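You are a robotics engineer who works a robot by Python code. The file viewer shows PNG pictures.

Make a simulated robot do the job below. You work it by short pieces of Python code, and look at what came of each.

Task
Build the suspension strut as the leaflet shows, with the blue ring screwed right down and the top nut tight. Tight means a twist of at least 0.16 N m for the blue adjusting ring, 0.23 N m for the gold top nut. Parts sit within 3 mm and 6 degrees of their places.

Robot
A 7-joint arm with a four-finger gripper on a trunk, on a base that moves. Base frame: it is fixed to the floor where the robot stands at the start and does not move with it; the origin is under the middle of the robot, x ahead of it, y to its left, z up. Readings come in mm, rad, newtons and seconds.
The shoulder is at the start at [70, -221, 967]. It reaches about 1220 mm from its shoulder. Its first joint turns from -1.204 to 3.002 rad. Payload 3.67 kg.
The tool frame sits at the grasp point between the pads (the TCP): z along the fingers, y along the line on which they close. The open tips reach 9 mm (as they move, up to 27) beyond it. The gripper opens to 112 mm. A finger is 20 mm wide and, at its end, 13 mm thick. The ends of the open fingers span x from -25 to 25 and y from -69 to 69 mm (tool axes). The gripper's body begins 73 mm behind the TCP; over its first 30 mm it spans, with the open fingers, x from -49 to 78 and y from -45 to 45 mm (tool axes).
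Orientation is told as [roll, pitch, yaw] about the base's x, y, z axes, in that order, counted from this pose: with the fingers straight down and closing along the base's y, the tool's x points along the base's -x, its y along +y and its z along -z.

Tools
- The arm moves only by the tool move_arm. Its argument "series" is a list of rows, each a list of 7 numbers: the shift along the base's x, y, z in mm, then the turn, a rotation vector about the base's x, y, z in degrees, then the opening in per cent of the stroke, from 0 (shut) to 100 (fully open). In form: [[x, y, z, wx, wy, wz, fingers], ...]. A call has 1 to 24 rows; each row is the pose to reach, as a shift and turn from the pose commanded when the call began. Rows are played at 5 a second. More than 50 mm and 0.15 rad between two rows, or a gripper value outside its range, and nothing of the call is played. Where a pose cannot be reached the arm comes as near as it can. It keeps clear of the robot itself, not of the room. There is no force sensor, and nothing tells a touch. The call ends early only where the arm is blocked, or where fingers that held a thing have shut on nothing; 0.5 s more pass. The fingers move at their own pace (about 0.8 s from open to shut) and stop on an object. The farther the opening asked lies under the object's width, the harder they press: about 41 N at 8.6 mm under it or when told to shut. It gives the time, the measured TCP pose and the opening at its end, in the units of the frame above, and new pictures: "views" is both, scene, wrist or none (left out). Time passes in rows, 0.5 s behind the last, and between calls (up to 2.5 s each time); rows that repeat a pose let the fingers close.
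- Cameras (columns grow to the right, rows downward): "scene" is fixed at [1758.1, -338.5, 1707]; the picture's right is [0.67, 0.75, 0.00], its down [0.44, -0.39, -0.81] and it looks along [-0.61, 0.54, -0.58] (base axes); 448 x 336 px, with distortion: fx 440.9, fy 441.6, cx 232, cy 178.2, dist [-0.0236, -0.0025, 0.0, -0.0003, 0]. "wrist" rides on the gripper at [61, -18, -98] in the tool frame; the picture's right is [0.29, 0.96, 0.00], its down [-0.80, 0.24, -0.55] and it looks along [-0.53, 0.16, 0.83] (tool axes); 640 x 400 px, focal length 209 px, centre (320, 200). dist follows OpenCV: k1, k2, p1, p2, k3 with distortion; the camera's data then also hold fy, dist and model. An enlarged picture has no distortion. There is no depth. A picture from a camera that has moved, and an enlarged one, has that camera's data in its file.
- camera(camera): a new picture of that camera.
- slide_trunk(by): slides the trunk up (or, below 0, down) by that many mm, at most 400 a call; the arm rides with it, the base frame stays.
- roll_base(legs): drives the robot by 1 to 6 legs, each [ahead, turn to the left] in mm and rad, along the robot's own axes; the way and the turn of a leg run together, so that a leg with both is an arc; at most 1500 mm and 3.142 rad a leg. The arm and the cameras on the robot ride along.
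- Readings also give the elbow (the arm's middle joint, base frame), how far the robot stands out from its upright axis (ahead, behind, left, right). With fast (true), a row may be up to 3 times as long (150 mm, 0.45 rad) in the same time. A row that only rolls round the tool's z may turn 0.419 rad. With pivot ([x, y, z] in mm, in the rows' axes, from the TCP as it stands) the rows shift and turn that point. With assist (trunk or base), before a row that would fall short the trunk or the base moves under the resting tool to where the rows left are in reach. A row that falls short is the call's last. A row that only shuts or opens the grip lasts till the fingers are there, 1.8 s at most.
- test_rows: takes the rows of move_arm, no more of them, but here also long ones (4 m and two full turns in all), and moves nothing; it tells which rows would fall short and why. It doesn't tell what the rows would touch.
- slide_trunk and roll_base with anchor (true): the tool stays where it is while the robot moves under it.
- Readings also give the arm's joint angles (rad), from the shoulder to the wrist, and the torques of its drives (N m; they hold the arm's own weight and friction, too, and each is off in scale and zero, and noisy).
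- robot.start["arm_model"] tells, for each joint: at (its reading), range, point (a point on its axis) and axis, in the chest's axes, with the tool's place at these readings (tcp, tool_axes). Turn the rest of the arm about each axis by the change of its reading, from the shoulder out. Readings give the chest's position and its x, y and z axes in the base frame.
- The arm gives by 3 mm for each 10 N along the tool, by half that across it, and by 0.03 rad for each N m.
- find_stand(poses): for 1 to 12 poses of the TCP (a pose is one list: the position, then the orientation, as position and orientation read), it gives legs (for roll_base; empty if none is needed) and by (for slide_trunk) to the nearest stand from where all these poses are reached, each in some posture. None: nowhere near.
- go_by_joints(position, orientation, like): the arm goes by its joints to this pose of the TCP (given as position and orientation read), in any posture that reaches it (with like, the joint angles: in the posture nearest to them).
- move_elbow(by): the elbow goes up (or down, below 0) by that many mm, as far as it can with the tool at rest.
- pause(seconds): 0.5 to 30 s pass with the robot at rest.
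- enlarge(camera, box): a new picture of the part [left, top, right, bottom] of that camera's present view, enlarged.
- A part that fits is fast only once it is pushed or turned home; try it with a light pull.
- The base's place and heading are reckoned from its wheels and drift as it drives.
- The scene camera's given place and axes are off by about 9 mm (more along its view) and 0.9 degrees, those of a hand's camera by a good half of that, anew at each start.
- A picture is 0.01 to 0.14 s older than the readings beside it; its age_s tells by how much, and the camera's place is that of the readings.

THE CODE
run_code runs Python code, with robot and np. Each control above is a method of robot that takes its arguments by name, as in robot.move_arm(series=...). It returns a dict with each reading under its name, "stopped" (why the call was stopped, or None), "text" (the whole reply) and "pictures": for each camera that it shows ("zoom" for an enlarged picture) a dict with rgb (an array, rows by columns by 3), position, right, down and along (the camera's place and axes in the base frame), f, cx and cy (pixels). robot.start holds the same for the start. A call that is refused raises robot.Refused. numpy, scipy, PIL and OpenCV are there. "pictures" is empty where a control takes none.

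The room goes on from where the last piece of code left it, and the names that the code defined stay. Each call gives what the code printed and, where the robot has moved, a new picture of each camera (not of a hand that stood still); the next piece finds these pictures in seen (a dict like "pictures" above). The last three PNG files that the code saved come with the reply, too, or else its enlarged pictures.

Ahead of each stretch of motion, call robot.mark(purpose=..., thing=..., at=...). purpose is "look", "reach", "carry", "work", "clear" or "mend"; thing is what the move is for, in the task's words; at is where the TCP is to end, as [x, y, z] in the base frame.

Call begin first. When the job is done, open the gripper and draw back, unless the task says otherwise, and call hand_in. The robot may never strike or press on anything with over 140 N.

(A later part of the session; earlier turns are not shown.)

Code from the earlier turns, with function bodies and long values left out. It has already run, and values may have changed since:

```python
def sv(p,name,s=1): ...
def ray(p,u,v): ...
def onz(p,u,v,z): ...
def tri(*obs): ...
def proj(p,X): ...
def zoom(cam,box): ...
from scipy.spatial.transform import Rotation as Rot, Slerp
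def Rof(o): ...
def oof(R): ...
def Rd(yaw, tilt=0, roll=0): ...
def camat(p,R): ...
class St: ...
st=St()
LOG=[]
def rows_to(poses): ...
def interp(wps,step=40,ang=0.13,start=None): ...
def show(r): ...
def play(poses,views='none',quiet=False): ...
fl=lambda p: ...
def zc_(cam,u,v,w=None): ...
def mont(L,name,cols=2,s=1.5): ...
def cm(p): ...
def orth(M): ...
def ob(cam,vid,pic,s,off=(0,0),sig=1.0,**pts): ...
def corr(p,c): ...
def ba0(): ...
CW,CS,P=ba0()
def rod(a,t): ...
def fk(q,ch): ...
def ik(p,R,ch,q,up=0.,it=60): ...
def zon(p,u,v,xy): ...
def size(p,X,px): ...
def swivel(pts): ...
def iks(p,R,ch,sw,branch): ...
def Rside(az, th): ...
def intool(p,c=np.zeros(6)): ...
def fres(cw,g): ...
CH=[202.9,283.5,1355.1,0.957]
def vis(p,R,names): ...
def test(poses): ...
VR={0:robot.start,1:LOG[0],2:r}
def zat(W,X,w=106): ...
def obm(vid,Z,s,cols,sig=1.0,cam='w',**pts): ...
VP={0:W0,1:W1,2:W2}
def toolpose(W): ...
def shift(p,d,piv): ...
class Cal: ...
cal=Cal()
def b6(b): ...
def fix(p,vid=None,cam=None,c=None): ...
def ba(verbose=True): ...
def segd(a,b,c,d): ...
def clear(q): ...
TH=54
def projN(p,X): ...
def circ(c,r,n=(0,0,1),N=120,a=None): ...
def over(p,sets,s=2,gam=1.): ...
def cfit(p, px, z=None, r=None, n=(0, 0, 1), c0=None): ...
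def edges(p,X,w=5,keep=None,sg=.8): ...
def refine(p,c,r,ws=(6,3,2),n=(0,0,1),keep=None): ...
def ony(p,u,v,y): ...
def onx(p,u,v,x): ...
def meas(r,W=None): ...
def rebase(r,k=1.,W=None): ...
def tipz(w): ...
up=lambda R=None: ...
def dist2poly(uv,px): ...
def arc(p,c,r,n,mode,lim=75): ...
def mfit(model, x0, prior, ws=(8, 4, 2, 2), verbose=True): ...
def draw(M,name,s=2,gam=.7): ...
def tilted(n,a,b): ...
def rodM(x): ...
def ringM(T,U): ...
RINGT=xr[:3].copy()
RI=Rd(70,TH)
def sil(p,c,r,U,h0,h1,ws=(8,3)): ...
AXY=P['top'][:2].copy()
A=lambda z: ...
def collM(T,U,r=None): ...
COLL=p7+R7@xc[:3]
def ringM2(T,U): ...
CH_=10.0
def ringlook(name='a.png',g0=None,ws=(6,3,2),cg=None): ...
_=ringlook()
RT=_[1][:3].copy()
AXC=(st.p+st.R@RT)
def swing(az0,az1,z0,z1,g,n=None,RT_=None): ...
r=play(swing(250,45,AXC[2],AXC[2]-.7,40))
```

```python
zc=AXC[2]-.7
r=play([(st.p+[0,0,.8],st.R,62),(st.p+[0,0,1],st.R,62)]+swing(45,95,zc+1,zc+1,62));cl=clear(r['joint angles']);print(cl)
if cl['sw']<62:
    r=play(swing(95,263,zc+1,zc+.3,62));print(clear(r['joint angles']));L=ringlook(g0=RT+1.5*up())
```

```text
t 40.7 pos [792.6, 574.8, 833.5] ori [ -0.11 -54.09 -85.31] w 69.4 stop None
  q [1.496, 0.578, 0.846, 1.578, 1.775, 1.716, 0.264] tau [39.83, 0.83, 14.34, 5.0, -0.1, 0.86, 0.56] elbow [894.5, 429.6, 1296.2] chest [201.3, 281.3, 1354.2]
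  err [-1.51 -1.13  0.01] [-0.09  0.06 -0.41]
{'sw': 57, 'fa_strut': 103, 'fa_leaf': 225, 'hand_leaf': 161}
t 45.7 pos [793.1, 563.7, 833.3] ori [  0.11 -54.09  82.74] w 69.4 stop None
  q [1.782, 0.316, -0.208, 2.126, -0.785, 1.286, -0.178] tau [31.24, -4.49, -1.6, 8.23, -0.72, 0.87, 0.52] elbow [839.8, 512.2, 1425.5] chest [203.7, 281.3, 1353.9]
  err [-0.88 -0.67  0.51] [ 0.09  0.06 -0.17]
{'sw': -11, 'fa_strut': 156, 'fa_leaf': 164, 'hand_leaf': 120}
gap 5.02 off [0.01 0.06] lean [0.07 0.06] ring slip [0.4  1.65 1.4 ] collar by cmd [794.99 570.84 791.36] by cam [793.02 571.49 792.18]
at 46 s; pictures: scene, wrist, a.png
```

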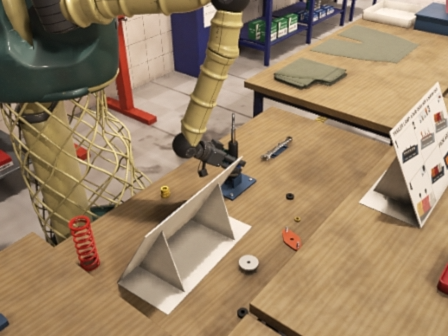

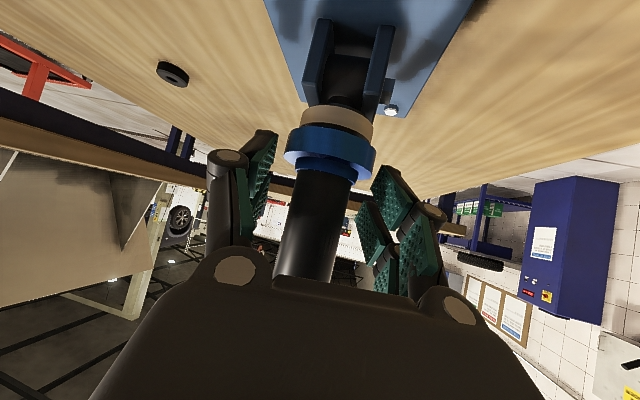

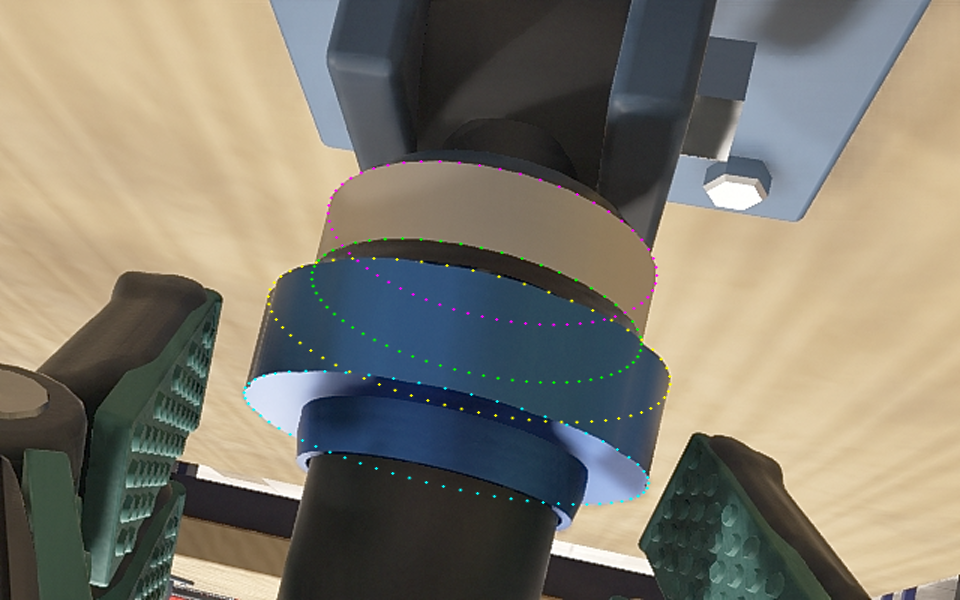

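```python
def play(poses,views='none',quiet=False,fast=False):
    n=int(np.ceil(len(poses)/24));k=int(np.ceil(len(poses)/n))
    for i in range(0,len(poses),k):
        ch=poses[i:i+k];last=i+k>=len(poses)
        kw=dict(views=views) if (last and views!='none') else {}
        if fast:kw['fast']=True
        r=robot.move_arm(series=[[float(x) for x in row] for row in rows_to(ch)],**kw)
        st.last=r;LOG.append(r)
        if r['stopped']:
            print('STOPPED',r['text']);st.p=np.array(r['position']);st.R=Rof(r['orientation']);st.g=ch[-1][2];raise RuntimeError('stopped')
        st.p,st.R,st.g=np.array(ch[-1][0],float),ch[-1][1],ch[-1][2]
    if not quiet:
        show(r);print('  err',np.array(r['position'])-st.p,np.degrees(Rot.from_matrix(Rof(r['orientation'])@st.R.T).as_rotvec()),clear(r['joint angles']))
    return r
RT=L[1][:3].copy();RT[1]=0;AXC=st.p+st.R@RT;print(AXC);AXC[:2]=(AXC[:2]+[794.5,570.1])/2;zc=AXC[2]
S_=swing(263,35,zc,zc-1.3,40,23)
if test(S_)['every row is in reach']:
    r=play([(st.p,st.R,40)]+S_,fast=True);zc-=1.3;L=ringlook(g0=RT,cg=3.75)
```

```text
[794.79 570.92 817.5 ]
every row is in reach
at 46 s; pictures: scene, wrist
```

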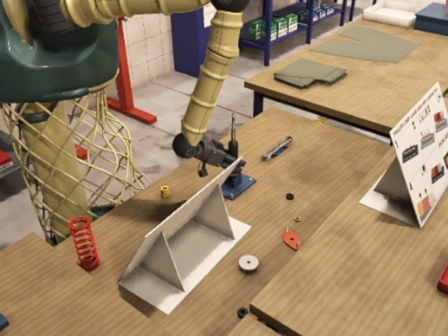

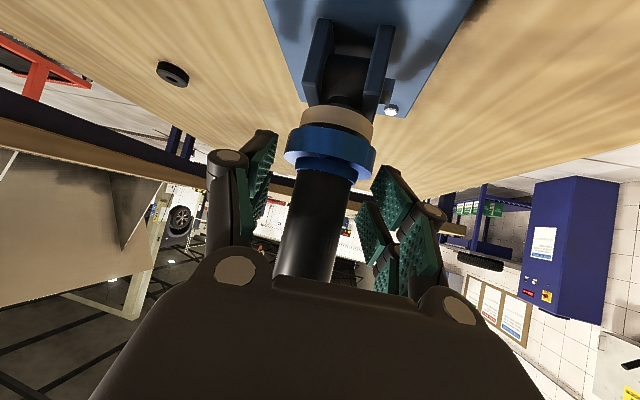

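```python
def ok(poses): return 'every row is in reach' in test(poses)['text']
r=play([(st.p,st.R,40)]+S_,fast=True);zc-=1.3;L=ringlook(g0=RT,cg=3.75)
```

```text
t 51.1 pos [799.7, 574.1, 833.1] ori [   0.11  -54.2  -145.19] w 57.4 stop None
  q [1.391, 0.819, 1.021, 1.429, 2.286, 1.532, 0.716] tau [33.73, 3.09, 15.04, 5.77, -0.03, 0.07, 0.51] elbow [927.3, 309.0, 1265.5] chest [201.6, 280.0, 1354.9]
  err [-0.35 -0.2   1.61] [-0.17  0.13 -0.09] {'sw': 62, 'fa_strut': 162, 'fa_leaf': 121, 'hand_leaf': 158}
gap 3.83 off [ 0.08 -0.06] lean [0.15 0.03] ring slip [-1.78 -1.32  0.52] collar by cmd [794.23 570.25 790.36] by cam [794.15 570.93 792.  ]
at 51 s; pictures: scene, wrist, a.png
```

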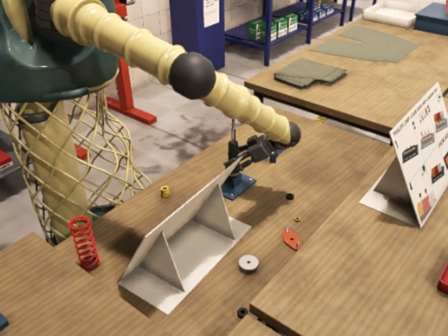

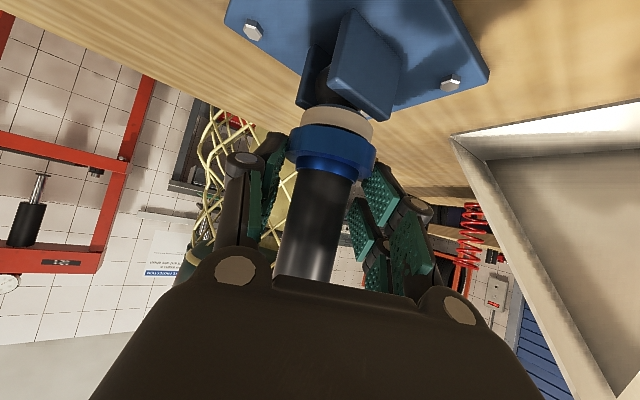

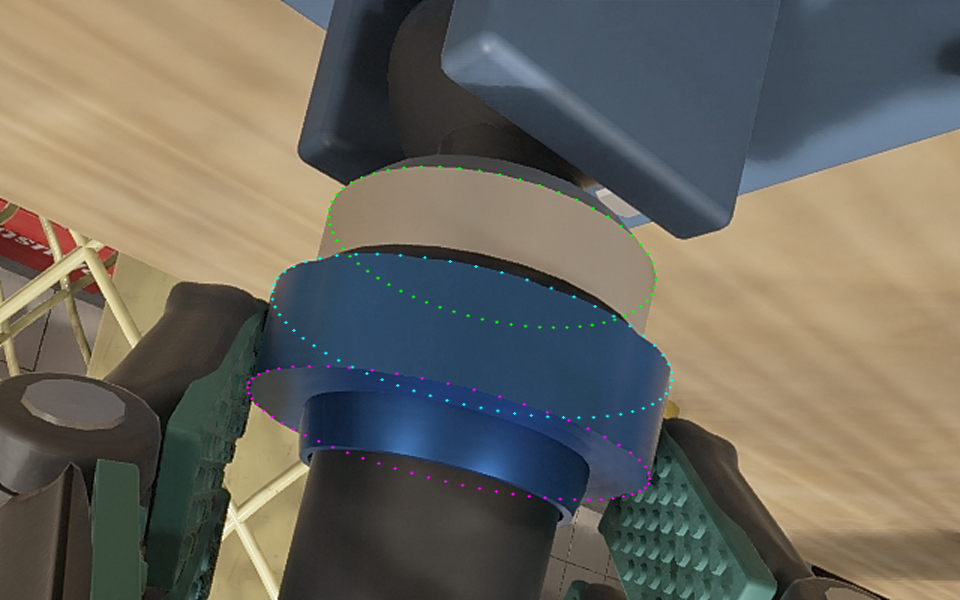

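```python
gap=L[0]
for i in range(2):
    r=play([(st.p,st.R,62)]+swing(35,263,zc+.3,zc,62,23),fast=True)
    r=play([(st.p,st.R,40)]+swing(263,35,zc,zc-1.15,40,23),fast=True);zc-=1.15;L=ringlook(g0=RT,cg=gap-1.25);gap=L[0]
    if clear(r['joint angles'])['sw']>66:break
```

```text
t 56.6 pos [793.7, 562.0, 831.9] ori [ -0.29 -53.92  83.48] w 69.0 stop None
  q [1.778, 0.33, -0.201, 2.121, -0.791, 1.276, -0.194] tau [33.51, -2.33, 0.13, 8.72, -0.59, 0.88, 0.56] elbow [847.4, 507.8, 1420.6] chest [200.7, 281.4, 1357.0]
  err [-0.14 -1.96  0.41] [-0.1  -0.16  0.25] {'sw': -11, 'fa_strut': 157, 'fa_leaf': 163, 'hand_leaf': 117}
t 62.2 pos [799.6, 574.6, 830.8] ori [  -1.09  -54.26 -144.44] w 56.6 stop None
  q [1.374, 0.822, 1.04, 1.424, 2.281, 1.532, 0.707] tau [36.62, 3.83, 15.65, 5.72, 0.25, 0.2, 0.78] elbow [927.4, 302.8, 1265.0] chest [203.0, 279.7, 1357.1]
  err [-0.45  0.3   0.46] [ 0.37  0.58 -0.32] {'sw': 63, 'fa_strut': 162, 'fa_leaf': 116, 'hand_leaf': 158}
gap 2.66 off [0.05 0.01] lean [-0.72 -0.07] ring slip [-0.86 -0.03  1.71] collar by cmd [795.33 571.26 791.57] by cam [793.58 570.43 791.42]
t 67.7 pos [793.0, 562.5, 831.2] ori [ -0.06 -53.8   83.02] w 69.7 stop None
  q [1.78, 0.34, -0.194, 2.122, -0.792, 1.269, -0.201] tau [33.34, -2.37, 0.06, 8.37, -0.5, 0.86, 0.49] elbow [853.1, 502.4, 1418.9] chest [202.9, 281.5, 1355.3]
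  err [-0.84 -1.46  0.86] [-0.2  -0.01 -0.02] {'sw': -10, 'fa_strut': 158, 'fa_leaf': 163, 'hand_leaf': 118}
t 73.1 pos [800.8, 574.1, 828.7] ori [  -0.29  -53.92 -144.73] w 58.0 stop None
  q [1.37, 0.826, 1.056, 1.429, 2.262, 1.539, 0.721] tau [35.47, 3.22, 15.96, 8.16, 1.55, 0.49, 0.49] elbow [928.0, 303.2, 1263.3] chest [203.4, 280.2, 1354.7]
  err [ 0.75 -0.2  -0.49] [0.19 0.03 0.04] {'sw': 64, 'fa_strut': 161, 'fa_leaf': 118, 'hand_leaf': 158}
gap 1.46 off [0.04 0.  ] lean [-0.51 -0.22] ring slip [-2.03 -1.18  1.49] collar by cmd [793.95 570.2  791.42] by cam [793.57 571.19 792.48]
at 73 s; pictures: scene, wrist, a.png
```

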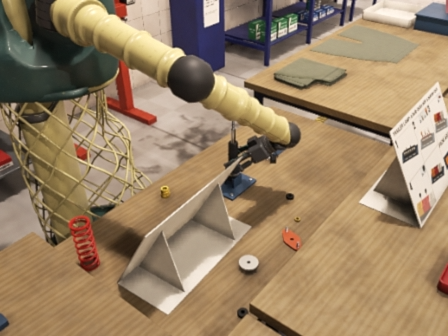

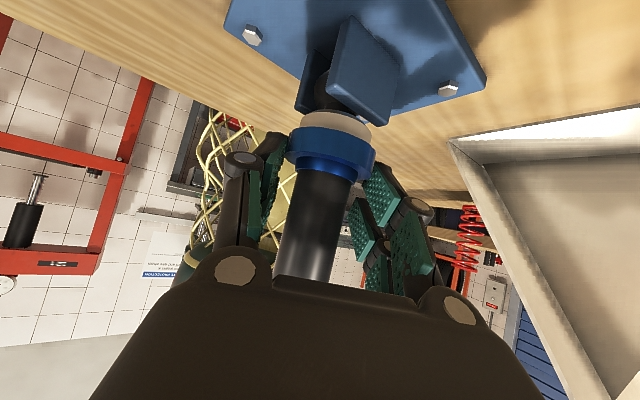

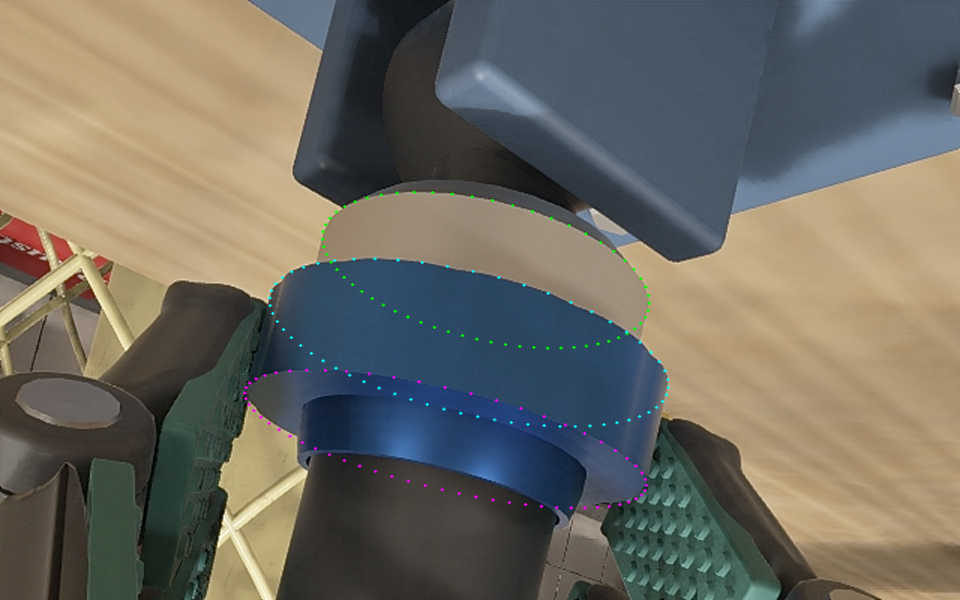

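```python
def notch(L):
    x=L[1];z=L[3];T=intool(z,cal.cw);p,R=toolpose(z);n=tilted(up(R),x[3],x[4]);out=[]
    for h in(7.12,21.12):
        c=x[:3]-h*n;X=circ(c,29,n,720);d=T['position']-c;d-=n*(d@n);d/=np.linalg.norm(d);px=edges(T,X,3,(X-c)@d/29>np.cos(np.radians(70)))
        o=T['position'];D=np.array([ray(T,*q)[1] for q in px]);Y=o+D*(((c-o)@n)/(D@n))[:,None]-c;Y=Y@R.T;ph=np.arctan2(Y[:,1],Y[:,0]);rr=np.linalg.norm(Y,axis=1)
        best=[]
        for N_ in(6,8,9,10,12,14,16):
            A_=np.c_[np.ones_like(ph),np.cos(ph),np.sin(ph),np.cos(N_*ph),np.sin(N_*ph)];k=np.linalg.lstsq(A_,rr,rcond=None)[0]
            best.append((round(float(np.hypot(k[3],k[4])),2),N_,round(float(np.degrees(np.arctan2(k[4],k[3]))/N_%(360/N_)),1)))
        out.append(sorted(best)[::-1][:2])
    print('lobes (amp,N,world phase)',out)
notch(L)
r=play([(st.p,st.R,62)]+swing(35,263,zc+.6,zc+.6,62,23),fast=True);zc+=.6
L=ringlook(g0=RT,cg=gap);notch(L)
r=play([(st.p,st.R,40)]+swing(263,85,zc,zc-.95,40,21));zc-=.95;L=ringlook(g0=RT,cg=gap-1);notch(L);gap=L[0]
```

```text
lobes (amp,N,world phase) [[(0.19, 12, 6.0), (0.09, 6, 23.3)], [(0.19, 12, 5.9), (0.06, 14, 11.5)]]
t 78.5 pos [794.3, 561.8, 829.2] ori [  0.06 -53.74  82.79] w 68.8 stop None
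  q [1.784, 0.356, -0.185, 2.121, -0.798, 1.25, -0.209] tau [33.65, -3.06, 1.22, 9.02, -0.87, 0.88, 0.66] elbow [852.0, 495.4, 1421.1] chest [202.8, 281.1, 1355.7]
  err [ 0.46 -2.16 -0.59] [-0.25  0.07 -0.16] {'sw': -9, 'fa_strut': 159, 'fa_leaf': 163, 'hand_leaf': 117}
gap 1.31 off [ 0.05 -0.01] lean [ 0.12 -0.16] ring slip [0.05 2.35 0.34] collar by cmd [794.51 571.31 791.02] by cam [793.52 570.03 792.26]
lobes (amp,N,world phase) [[(0.16, 12, 6.0), (0.12, 10, 24.8)], [(0.2, 12, 6.4), (0.06, 10, 26.1)]]
t 83.5 pos [794.3, 577.9, 829.1] ori [  0.11 -53.51 -94.88] w 56.3 stop None
  q [1.44, 0.627, 0.942, 1.524, 1.827, 1.74, 0.335] tau [37.58, 4.19, 12.41, 6.75, 0.38, 1.39, 0.33] elbow [904.2, 402.5, 1276.9] chest [203.2, 281.1, 1355.2]
  err [-0.92  0.82  0.26] [ 0.48 -0.11  0.21] {'sw': 61, 'fa_strut': 105, 'fa_leaf': 200, 'hand_leaf': 163}
gap 0.35 off [0.05 0.03] lean [0.03 0.04] ring slip [-0.38 -2.78  0.19] collar by cmd [794.34 569.25 790.88] by cam [793.52 570.65 792.15]
lobes (amp,N,world phase) [[(0.17, 12, 7.3), (0.08, 10, 26.6)], [(0.19, 12, 7.7), (0.06, 10, 27.1)]]
at 84 s; pictures: scene, wrist, a.png
```

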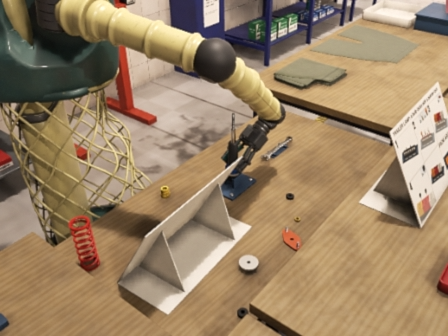

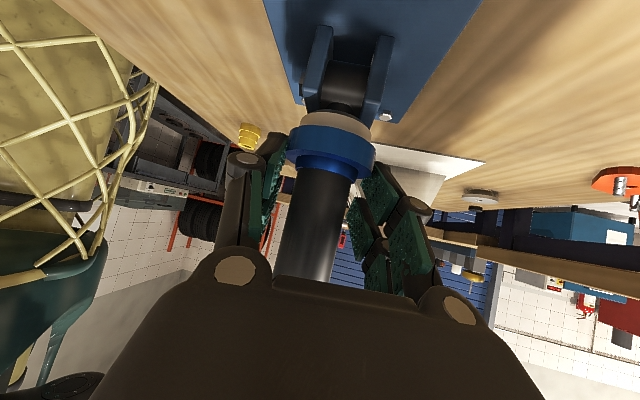

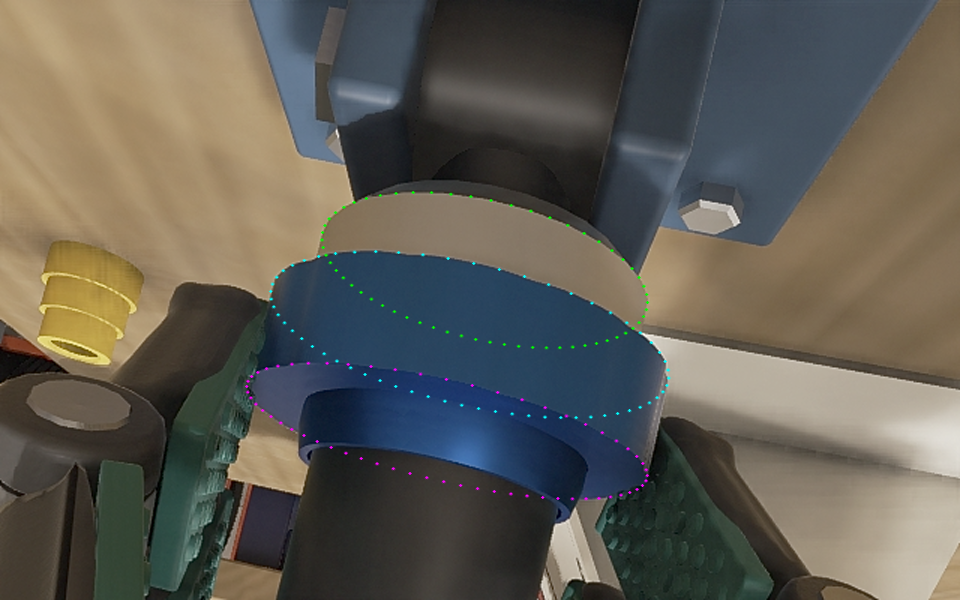

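```python
r=play(swing(85,60,zc,zc-.1,40,5));zc-=.1;L=ringlook(g0=RT,cg=.2);notch(L)
```

```text
t 84.9 pos [797.3, 576.3, 828.9] ori [  -1.03  -54.26 -117.11] w 56.8 stop None
  q [1.405, 0.703, 0.998, 1.44, 2.051, 1.689, 0.497] tau [38.56, 5.7, 14.59, 6.32, 1.15, 1.5, 1.63] elbow [912.5, 367.5, 1266.9] chest [203.5, 281.3, 1355.6]
  err [-0.64  0.07  0.16] [0.06 0.65 2.05] {'sw': 62, 'fa_strut': 129, 'fa_leaf': 164, 'hand_leaf': 160}
gap 0.25 off [ 0.07 -0.  ] lean [-0.02  0.13] ring slip [-1.05 -2.05 -0.19] collar by cmd [794.56 569.93 790.48] by cam [792.97 570.84 792.16]
lobes (amp,N,world phase) [[(0.22, 12, 21.5), (0.1, 10, 11.0)], [(0.21, 12, 21.8), (0.06, 14, 4.1)]]
at 85 s; pictures: scene, wrist, a.png
```

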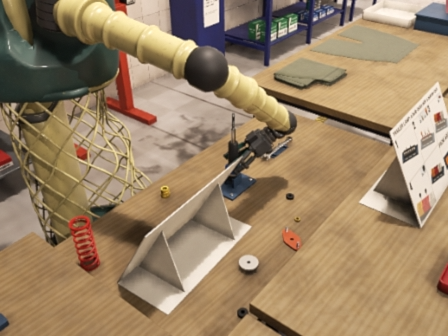

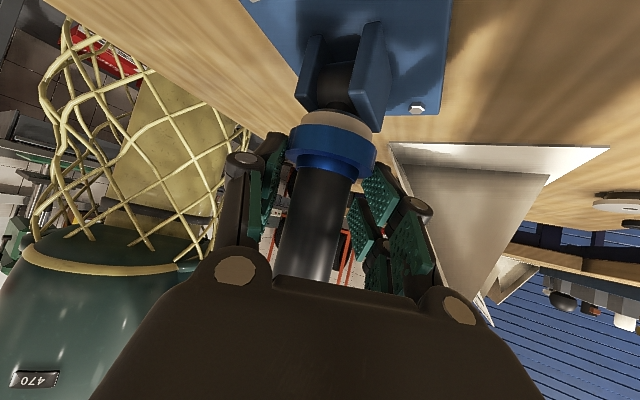

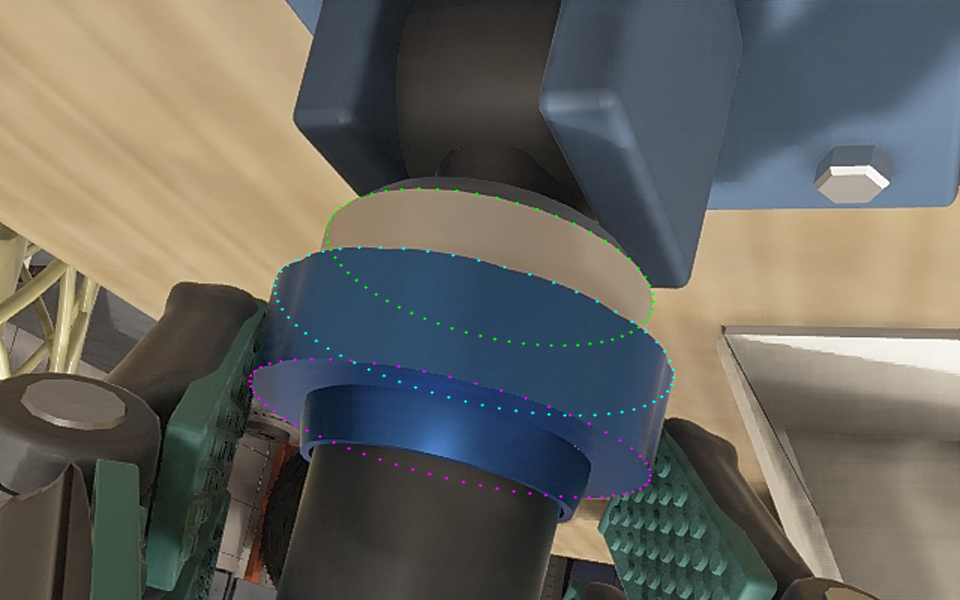

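```python
from scipy.interpolate import PchipInterpolator
def flow(K,step=42,ang=.135,n=None):
    # K rows: x,y,z,yaw,tilt,grip[,step] ; first row = present pose ; smooth path, evenly timed
    S=[k[6] if len(k)>6 else step for k in K];K=np.array([k[:6] for k in K],float)
    d=[max(np.linalg.norm(b[:3]-a[:3])/s,np.linalg.norm(np.radians(b[3:5]-a[3:5]))/ang,.3) for a,b,s in zip(K[:-1],K[1:],S[1:])]
    t=np.r_[0,np.cumsum(d)];f=PchipInterpolator(t,K);tt=np.linspace(0,t[-1],600);X=f(tt);ss=np.array(S[1:])[np.clip(np.searchsorted(t,tt[1:])-1,0,len(d)-1)]
    dX=np.diff(X,axis=0);c=np.r_[0,np.cumsum(np.maximum(np.linalg.norm(dX[:,:3],axis=1)/ss,np.linalg.norm(np.radians(dX[:,3:5]),axis=1)/ang)+1e-6)]
    n=n or int(np.ceil(c[-1]));Y=f(np.interp(np.linspace(0,c[-1],n+1)[1:],c,tt))
    return [(y[:3],Rd(y[3],y[4]),float(np.clip(y[5],0,100))) for y in Y]
pol=lambda az,r_:AXY+r_*np.array([np.cos(np.radians(az)),np.sin(np.radians(az))])
K=[(*st.p,-120,54,62),(*pol(68,62),836,-112,53,62),(*pol(110,105),862,-70,38,60),(*pol(180,140),880,-5,15,50),(*pol(225,195),860,35,2,44),(*P['bump'][:2],825,45,0,42)]
PP=flow(K,ang=.147,step=48);print(len(PP))
for p,R,g in PP[:16:2]:
    q,c=iks(p,R,CH,np.radians(62),1);print(p,clear(q))
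print(ok(PP))
```

```text
22
[814.58 619.94 834.42] {'sw': 62, 'fa_strut': 146, 'fa_leaf': 194, 'hand_leaf': 194}
[804.74 650.57 846.35] {'sw': 62, 'fa_strut': 152, 'fa_leaf': 240, 'hand_leaf': 227}
[778.57 664.62 855.98] {'sw': 62, 'fa_strut': 159, 'fa_leaf': 275, 'hand_leaf': 250}
[752.46 667.88 863.14] {'sw': 62, 'fa_strut': 165, 'fa_leaf': 298, 'hand_leaf': 265}
[722.38 656.98 869.27] {'sw': 62, 'fa_strut': 167, 'fa_leaf': 312, 'hand_leaf': 271}
[689.59 633.75 874.7 ] {'sw': 62, 'fa_strut': 172, 'fa_leaf': 318, 'hand_leaf': 274}
[663.35 602.82 878.56] {'sw': 62, 'fa_strut': 178, 'fa_leaf': 315, 'hand_leaf': 271}
[652.89 568.77 880.  ] {'sw': 62, 'fa_strut': 182, 'fa_leaf': 305, 'hand_leaf': 259}
every row is in reach
True
at 85 s; pictures: scene, wrist
```

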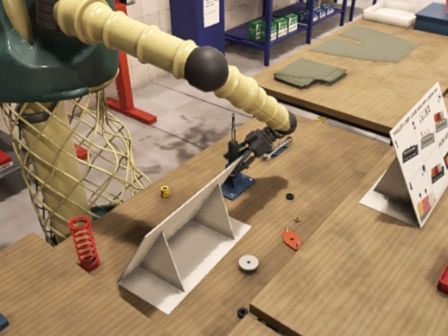

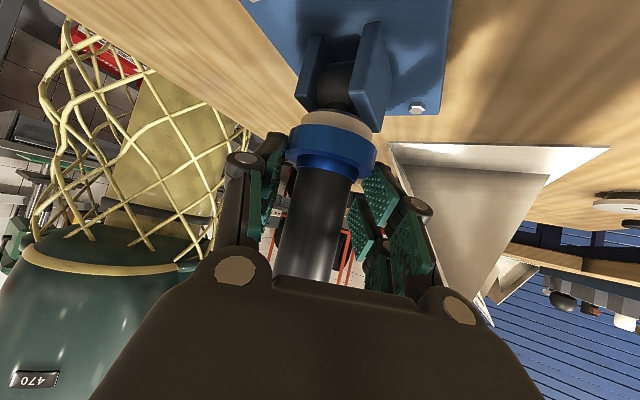

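```python
robot.mark(purpose='clear',thing='blue ring',at=list(PP[1][0]))
r=play([(st.p,st.R,62)]+PP[:2],quiet=True)
robot.mark(purpose='reach',thing='yellow bump stop',at=[*P['bump'][:2],772])
r=play(PP[2:],'wrist');VP[8]=r['pictures']['wrist'];VR[8]=r;print(toolpose(VP[8])[0]-st.p)
z8=zat(VP[8],P['bump']-[0,0,12],130);a=fix(z8,8);c=P['bump']
sv(over(a,[circ(c,13.2),circ(c,8.6),circ(c-[0,0,11.7],15.2),circ(c-[0,0,23.4],17.2),circ(c-[0,0,35],17.2)],2),'a.png')
```

```text
t 90.8 pos [670.6, 347.9, 825.4] ori [-0.11 -0.11 44.92] w 46.3 stop None
  q [1.836, 1.152, 0.269, 2.435, 0.688, 0.873, -1.419] tau [16.52, -8.94, 8.57, 14.16, -0.48, -0.28, 0.47] elbow [937.4, 123.0, 1378.2] chest [202.7, 281.8, 1354.3]
  err [-2.78 -0.27  0.4 ] [-0.   -0.16 -0.08] {'sw': 46, 'fa_strut': 253, 'fa_leaf': 283, 'hand_leaf': 191}
[-3.71 -1.07  0.56]
at 91 s; pictures: scene, wrist, a.png
```

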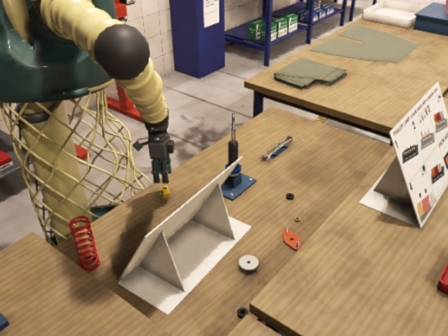

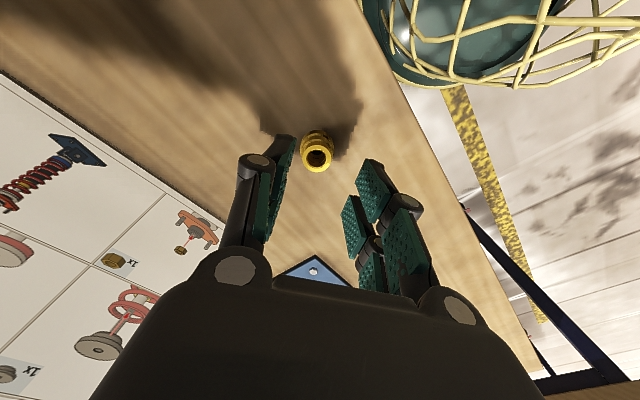

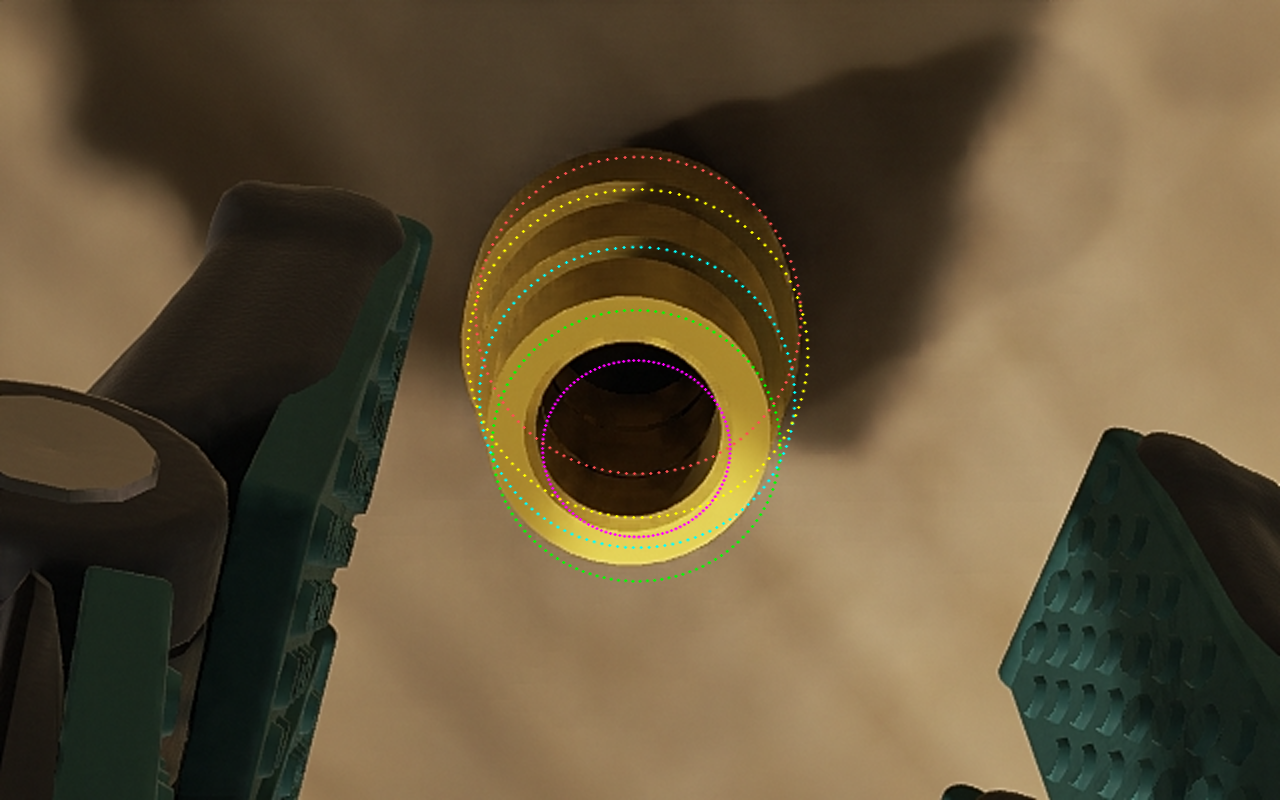

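```python
def topfit(z,c0,r0,zw=None,rk=None,ws=(10,4,2),name='a.png',mode='all',lim=0):
    # c0 world guess; known world height zw or known radius rk. returns centre in tool frame
    T=intool(z,cal.cw);p,R=toolpose(z);U=up(R);c0=np.array(c0,float)
    M=lambda x:[(T,R.T@(x[:3]-p),x[3],U,mode,lim)]
    x=mfit(M,[c0[0],c0[1],zw or c0[2],rk or r0],[9,9,.001 if zw else 9,.001 if rk else 3],ws=ws)
    if name:draw(M(x),name,1.5,.8)
    ct=R.T@(x[:3]-p);print(' tool',ct,'by cmd',st.p+st.R@ct);return ct,x
print(toolpose(seen['wrist'])[0]-st.p)
ct,x=topfit(z8,P['bump']+[-1,-1,0],13.1,zw=755.6)
z8b=zat(VP[8],P['bump']-[0,0,12],130);ct,x=topfit(z8b,x[:3],13.1,zw=755.6)
sv(zc_('scene',163,180),'b.png',2)
```

```text
[-3.71 -1.07  0.56]
fit [673.28 346.52 755.6   12.95] med px 0.02 [116]
 tool [-2.05 -2.87 69.96] by cmd [676.86 347.59 755.04]
fit [673.28 346.52 755.6   12.95] med px 0.01 [116]
 tool [-2.05 -2.88 69.96] by cmd [676.86 347.59 755.04]
at 91 s; pictures: a.png, b.png
```

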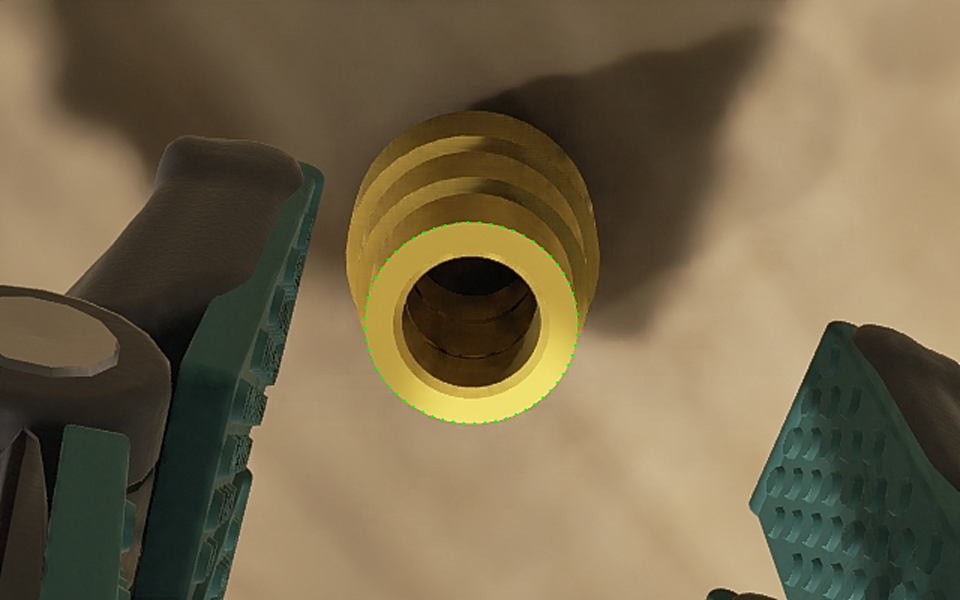

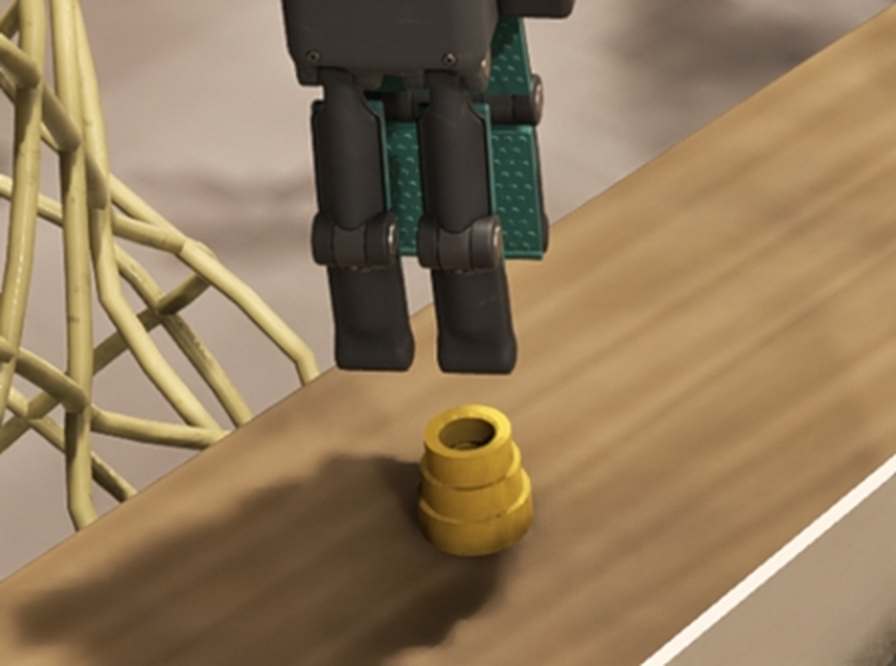

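```python
RV=Rd(45);pg=np.array([676.4,347.6,772.5])
r=play(interp([(pg+[0,0,16],RV,40,20),(pg,RV,36,8)])+[(pg,RV,14)])
if 20<r['grip_width']<28:
    robot.mark(purpose='carry',thing='yellow bump stop',at=[794,570,963])
    PP=flow([(*pg,45,0,14),(678,351,810,45,0,14,22),(705,410,960,45,0,14),(750,490,1085,45,0,14),(785,553,1090,45,0,14,35),(794.5,570.2,1081,45,0,14,10)])
    if ok(PP):
        r=play(PP,'wrist');VP[9]=r['pictures']['wrist'];VR[9]=r
        z9=zoom('wrist',[220,85,420,210]);sv(over(fix(z9,9),[circ(P['top'],4),circ(P['sh'],8)],2,.7),'a.png');s9=zc_('scene',234,112);sv(s9,'b.png',2)
```

```text
t 92.7 pos [676.0, 346.9, 773.3] ori [ 0.23  0.11 44.92] w 23.3 stop None
  q [1.674, 1.096, 0.339, 2.335, 0.614, 0.81, -1.356] tau [17.65, -2.84, 6.57, 14.82, -0.24, -0.49, 0.54] elbow [939.3, 150.0, 1344.8] chest [202.6, 281.7, 1354.7]
  err [-0.4 -0.7  0.8] [ 0.08  0.24 -0.08] {'sw': 42, 'fa_strut': 249, 'fa_leaf': 248, 'hand_leaf': 165}
every row is in reach
t 96.1 pos [793.9, 569.1, 1080.4] ori [ 0.23  0.11 44.92] w 23.3 stop None
  q [2.395, 0.906, 0.417, 2.203, 1.744, 0.951, -2.012] tau [26.11, -18.96, 13.74, 2.04, -0.47, -0.5, 0.41] elbow [894.5, 188.3, 1577.2] chest [202.8, 280.6, 1354.9]
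  err [-0.6 -1.1 -0.6] [ 0.08  0.24 -0.08] {'sw': 54, 'fa_strut': 283, 'fa_leaf': 374, 'hand_leaf': 222}
at 96 s; pictures: scene, wrist, a.png, b.png
```

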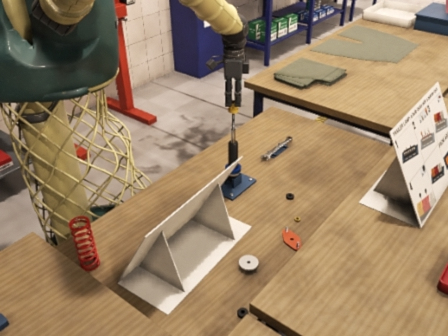

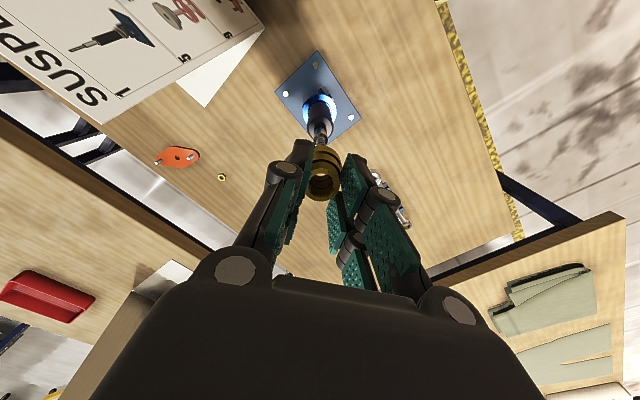

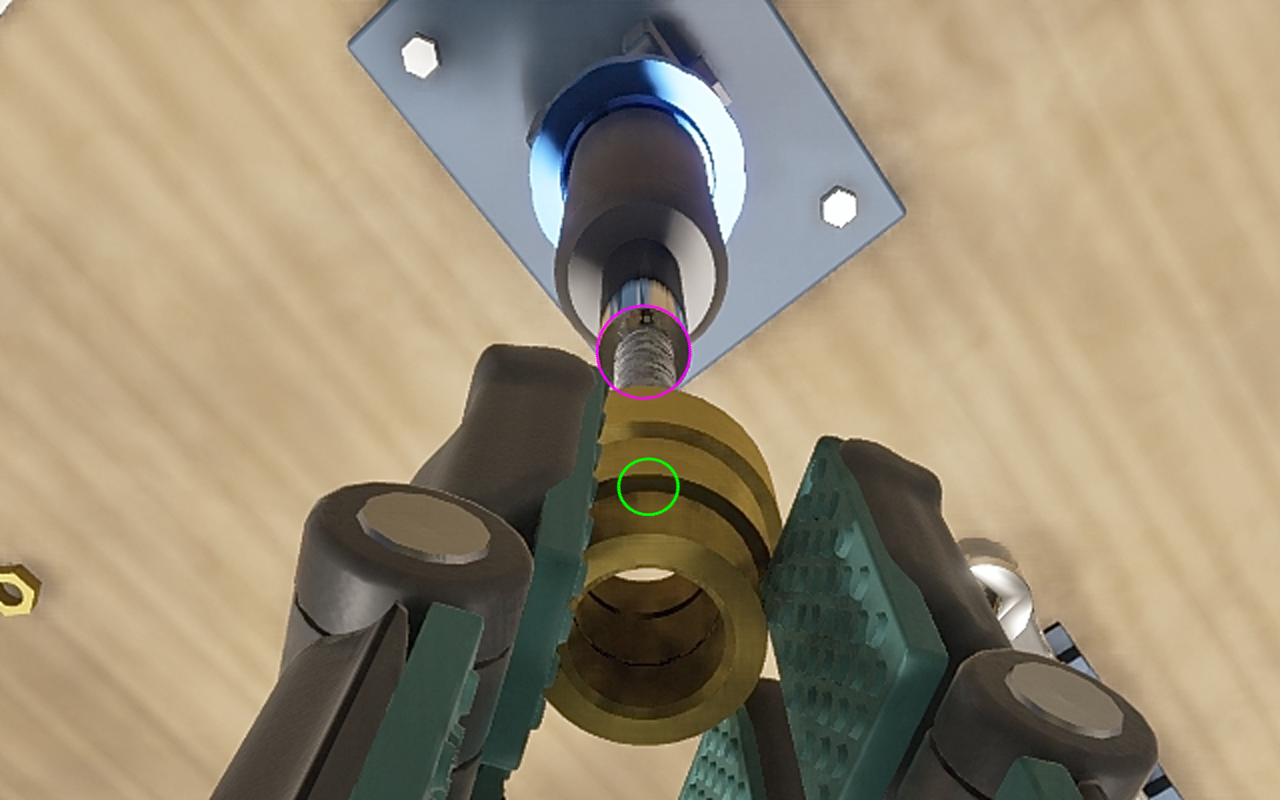

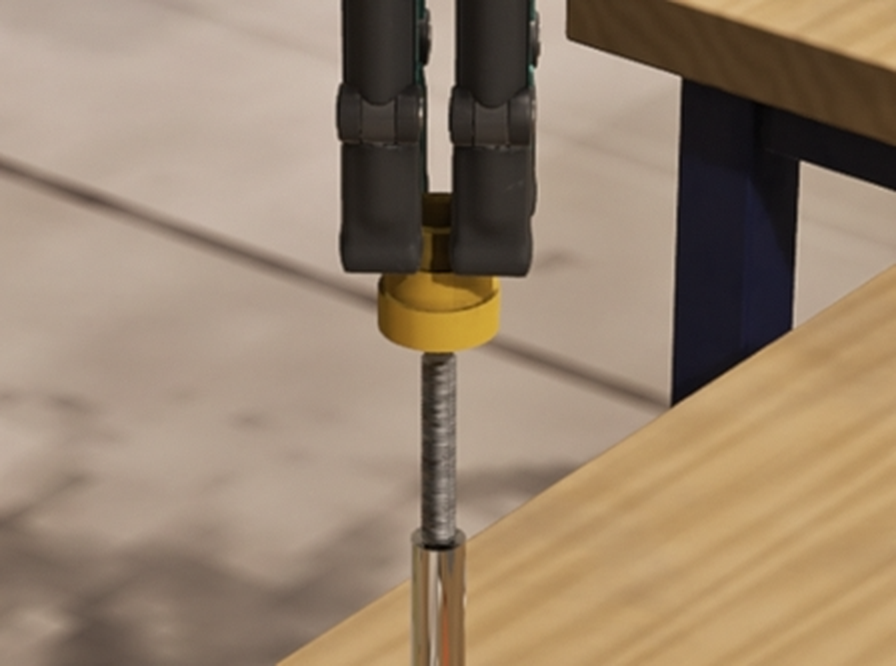

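```python
def held(z,c0,r,mode='all',lim=0,ws=(6,3,2),name='a.png',pr=(3,3,3,.001)):
    T=intool(z,cal.cw);M=lambda x:[(T,x[:3],x[3],[0,0,-1],mode,lim)]
    x=mfit(M,[*c0,r],pr,ws=ws)
    if name:draw(M(x),name,1.5,.7)
    return x
zh=zc_('wrist',321,175);xb=held(zh,[0,0,17.5],13)
zr=zc_('wrist',320,120);ct,x=topfit(zr,P['sh'],8,zw=961.4,ws=(3,2,2),name='b.png',mode='near',lim=125)
print('part-rod',st.R@(xb[:3]-ct))
ob('w',9,z9,2,boltC=(420.5,56),boltB=(839,207));ob('w',9,zr,1,sig=.7,sh=tuple(proj(intool(zr,cal.cw),ct)))
zm=zat(VP[9],(P['mount']+P['nut'])/2);sv(zm,'c.png',2)
```

```text
fit [ 0.25 -0.08 18.57 13.  ] med px 0.22 [88]
fit [792.89 569.82 961.4    7.98] med px 0.02 [73]
 tool [  0.08   0.49 121.31] by cmd [794.1  570.49 959.69]
part-rod [  0.29  -0.52 102.74]
at 96 s; pictures: a.png, b.png, c.png
```

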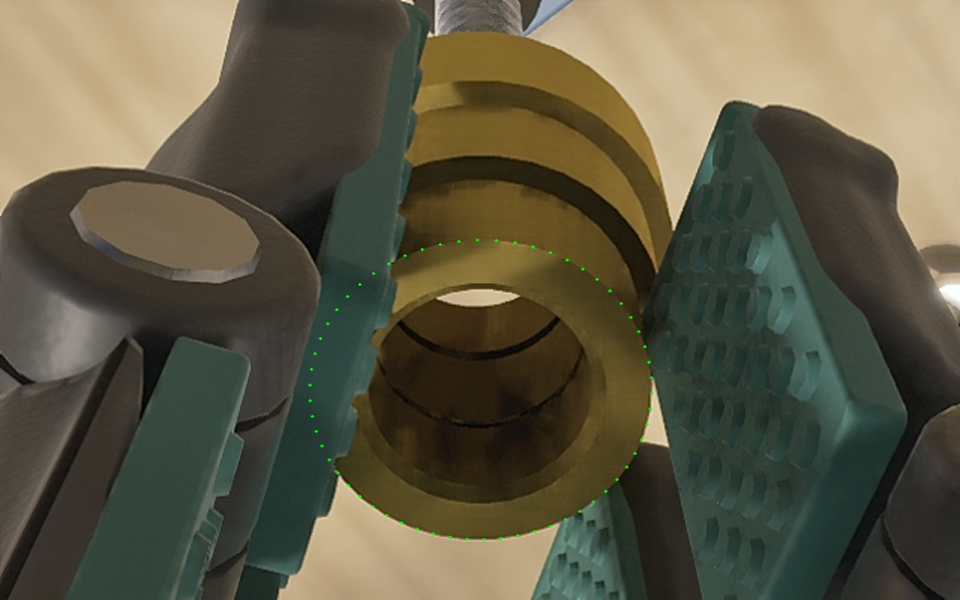

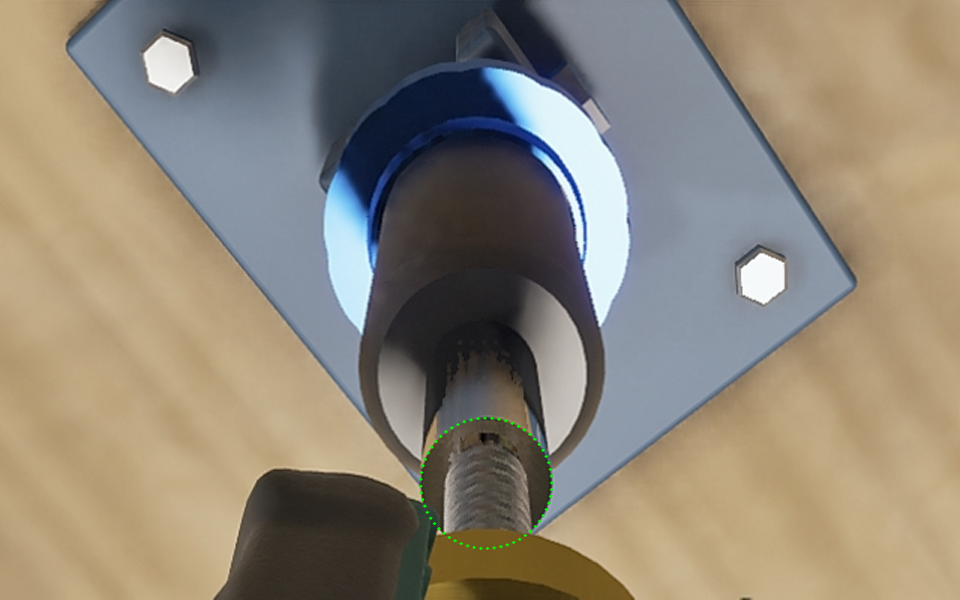

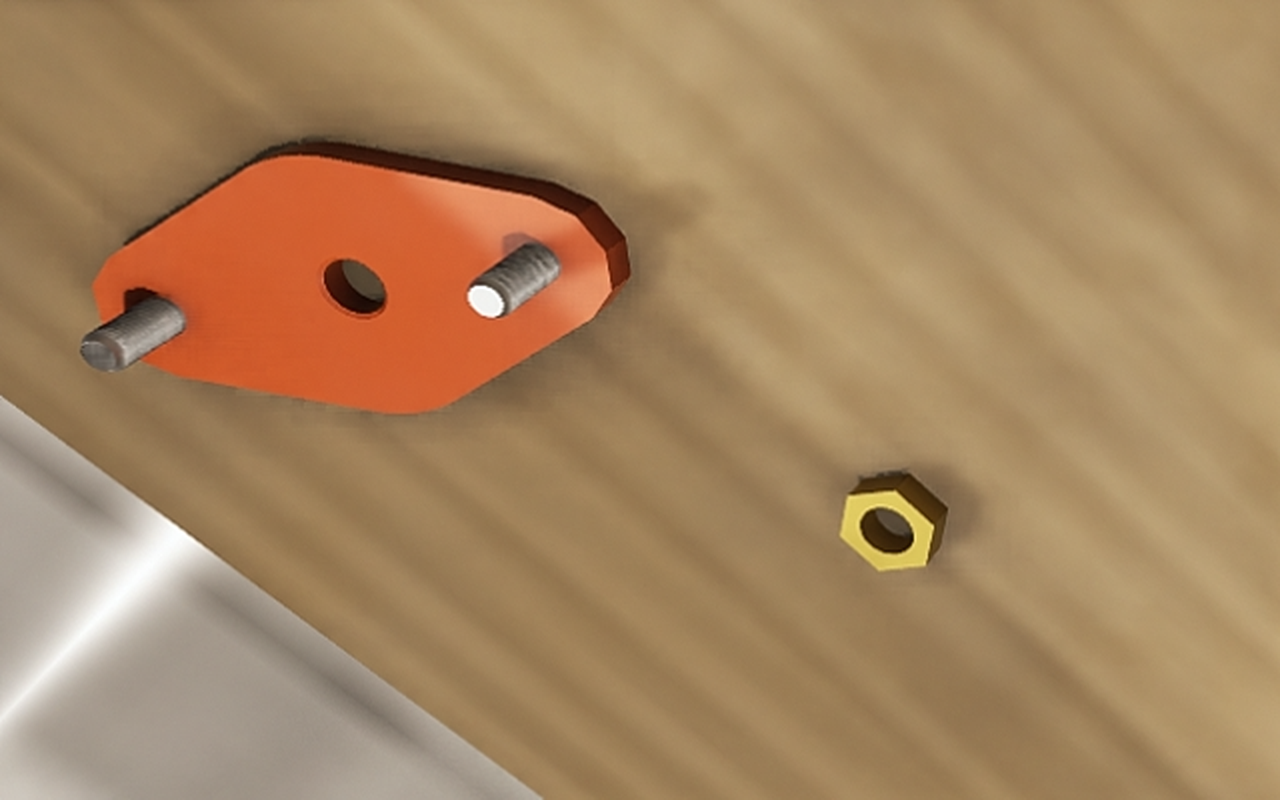

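```python
ob('w',9,zm,2,mount=(354,288),nut=(887,530),studA=(485.5,300.5),studB=(99,353))
p=st.p+[-.29,.52,0];pB0=p.copy()
r=play(interp([(p+[0,0,-6],RV,None),(p+[0,0,-62],RV,None,20),(p+[0,0,-72],RV,None,3.4)]))
zh=zc_('wrist',321,175);xb=held(zh,xb[:3],13);sv(zc_('scene',234,135),'b.png',2)
```

```text
t 98.0 pos [795.6, 568.5, 1008.1] ori [ 0.46  0.11 45.09] w 23.3 stop None
  q [2.253, 0.871, 0.401, 2.175, 1.621, 0.84, -1.941] tau [27.4, -15.88, 12.88, 3.77, -0.26, 0.14, 0.49] elbow [908.0, 224.8, 1544.4] chest [203.1, 280.9, 1354.9]
  err [ 1.39 -2.22 -0.9 ] [0.24 0.41 0.09] {'sw': 50, 'fa_strut': 209, 'fa_leaf': 314, 'hand_leaf': 196}
fit [ 0.24 -0.07 18.58 13.  ] med px 0.21 [81]
at 98 s; pictures: scene, wrist, a.png, b.png
```

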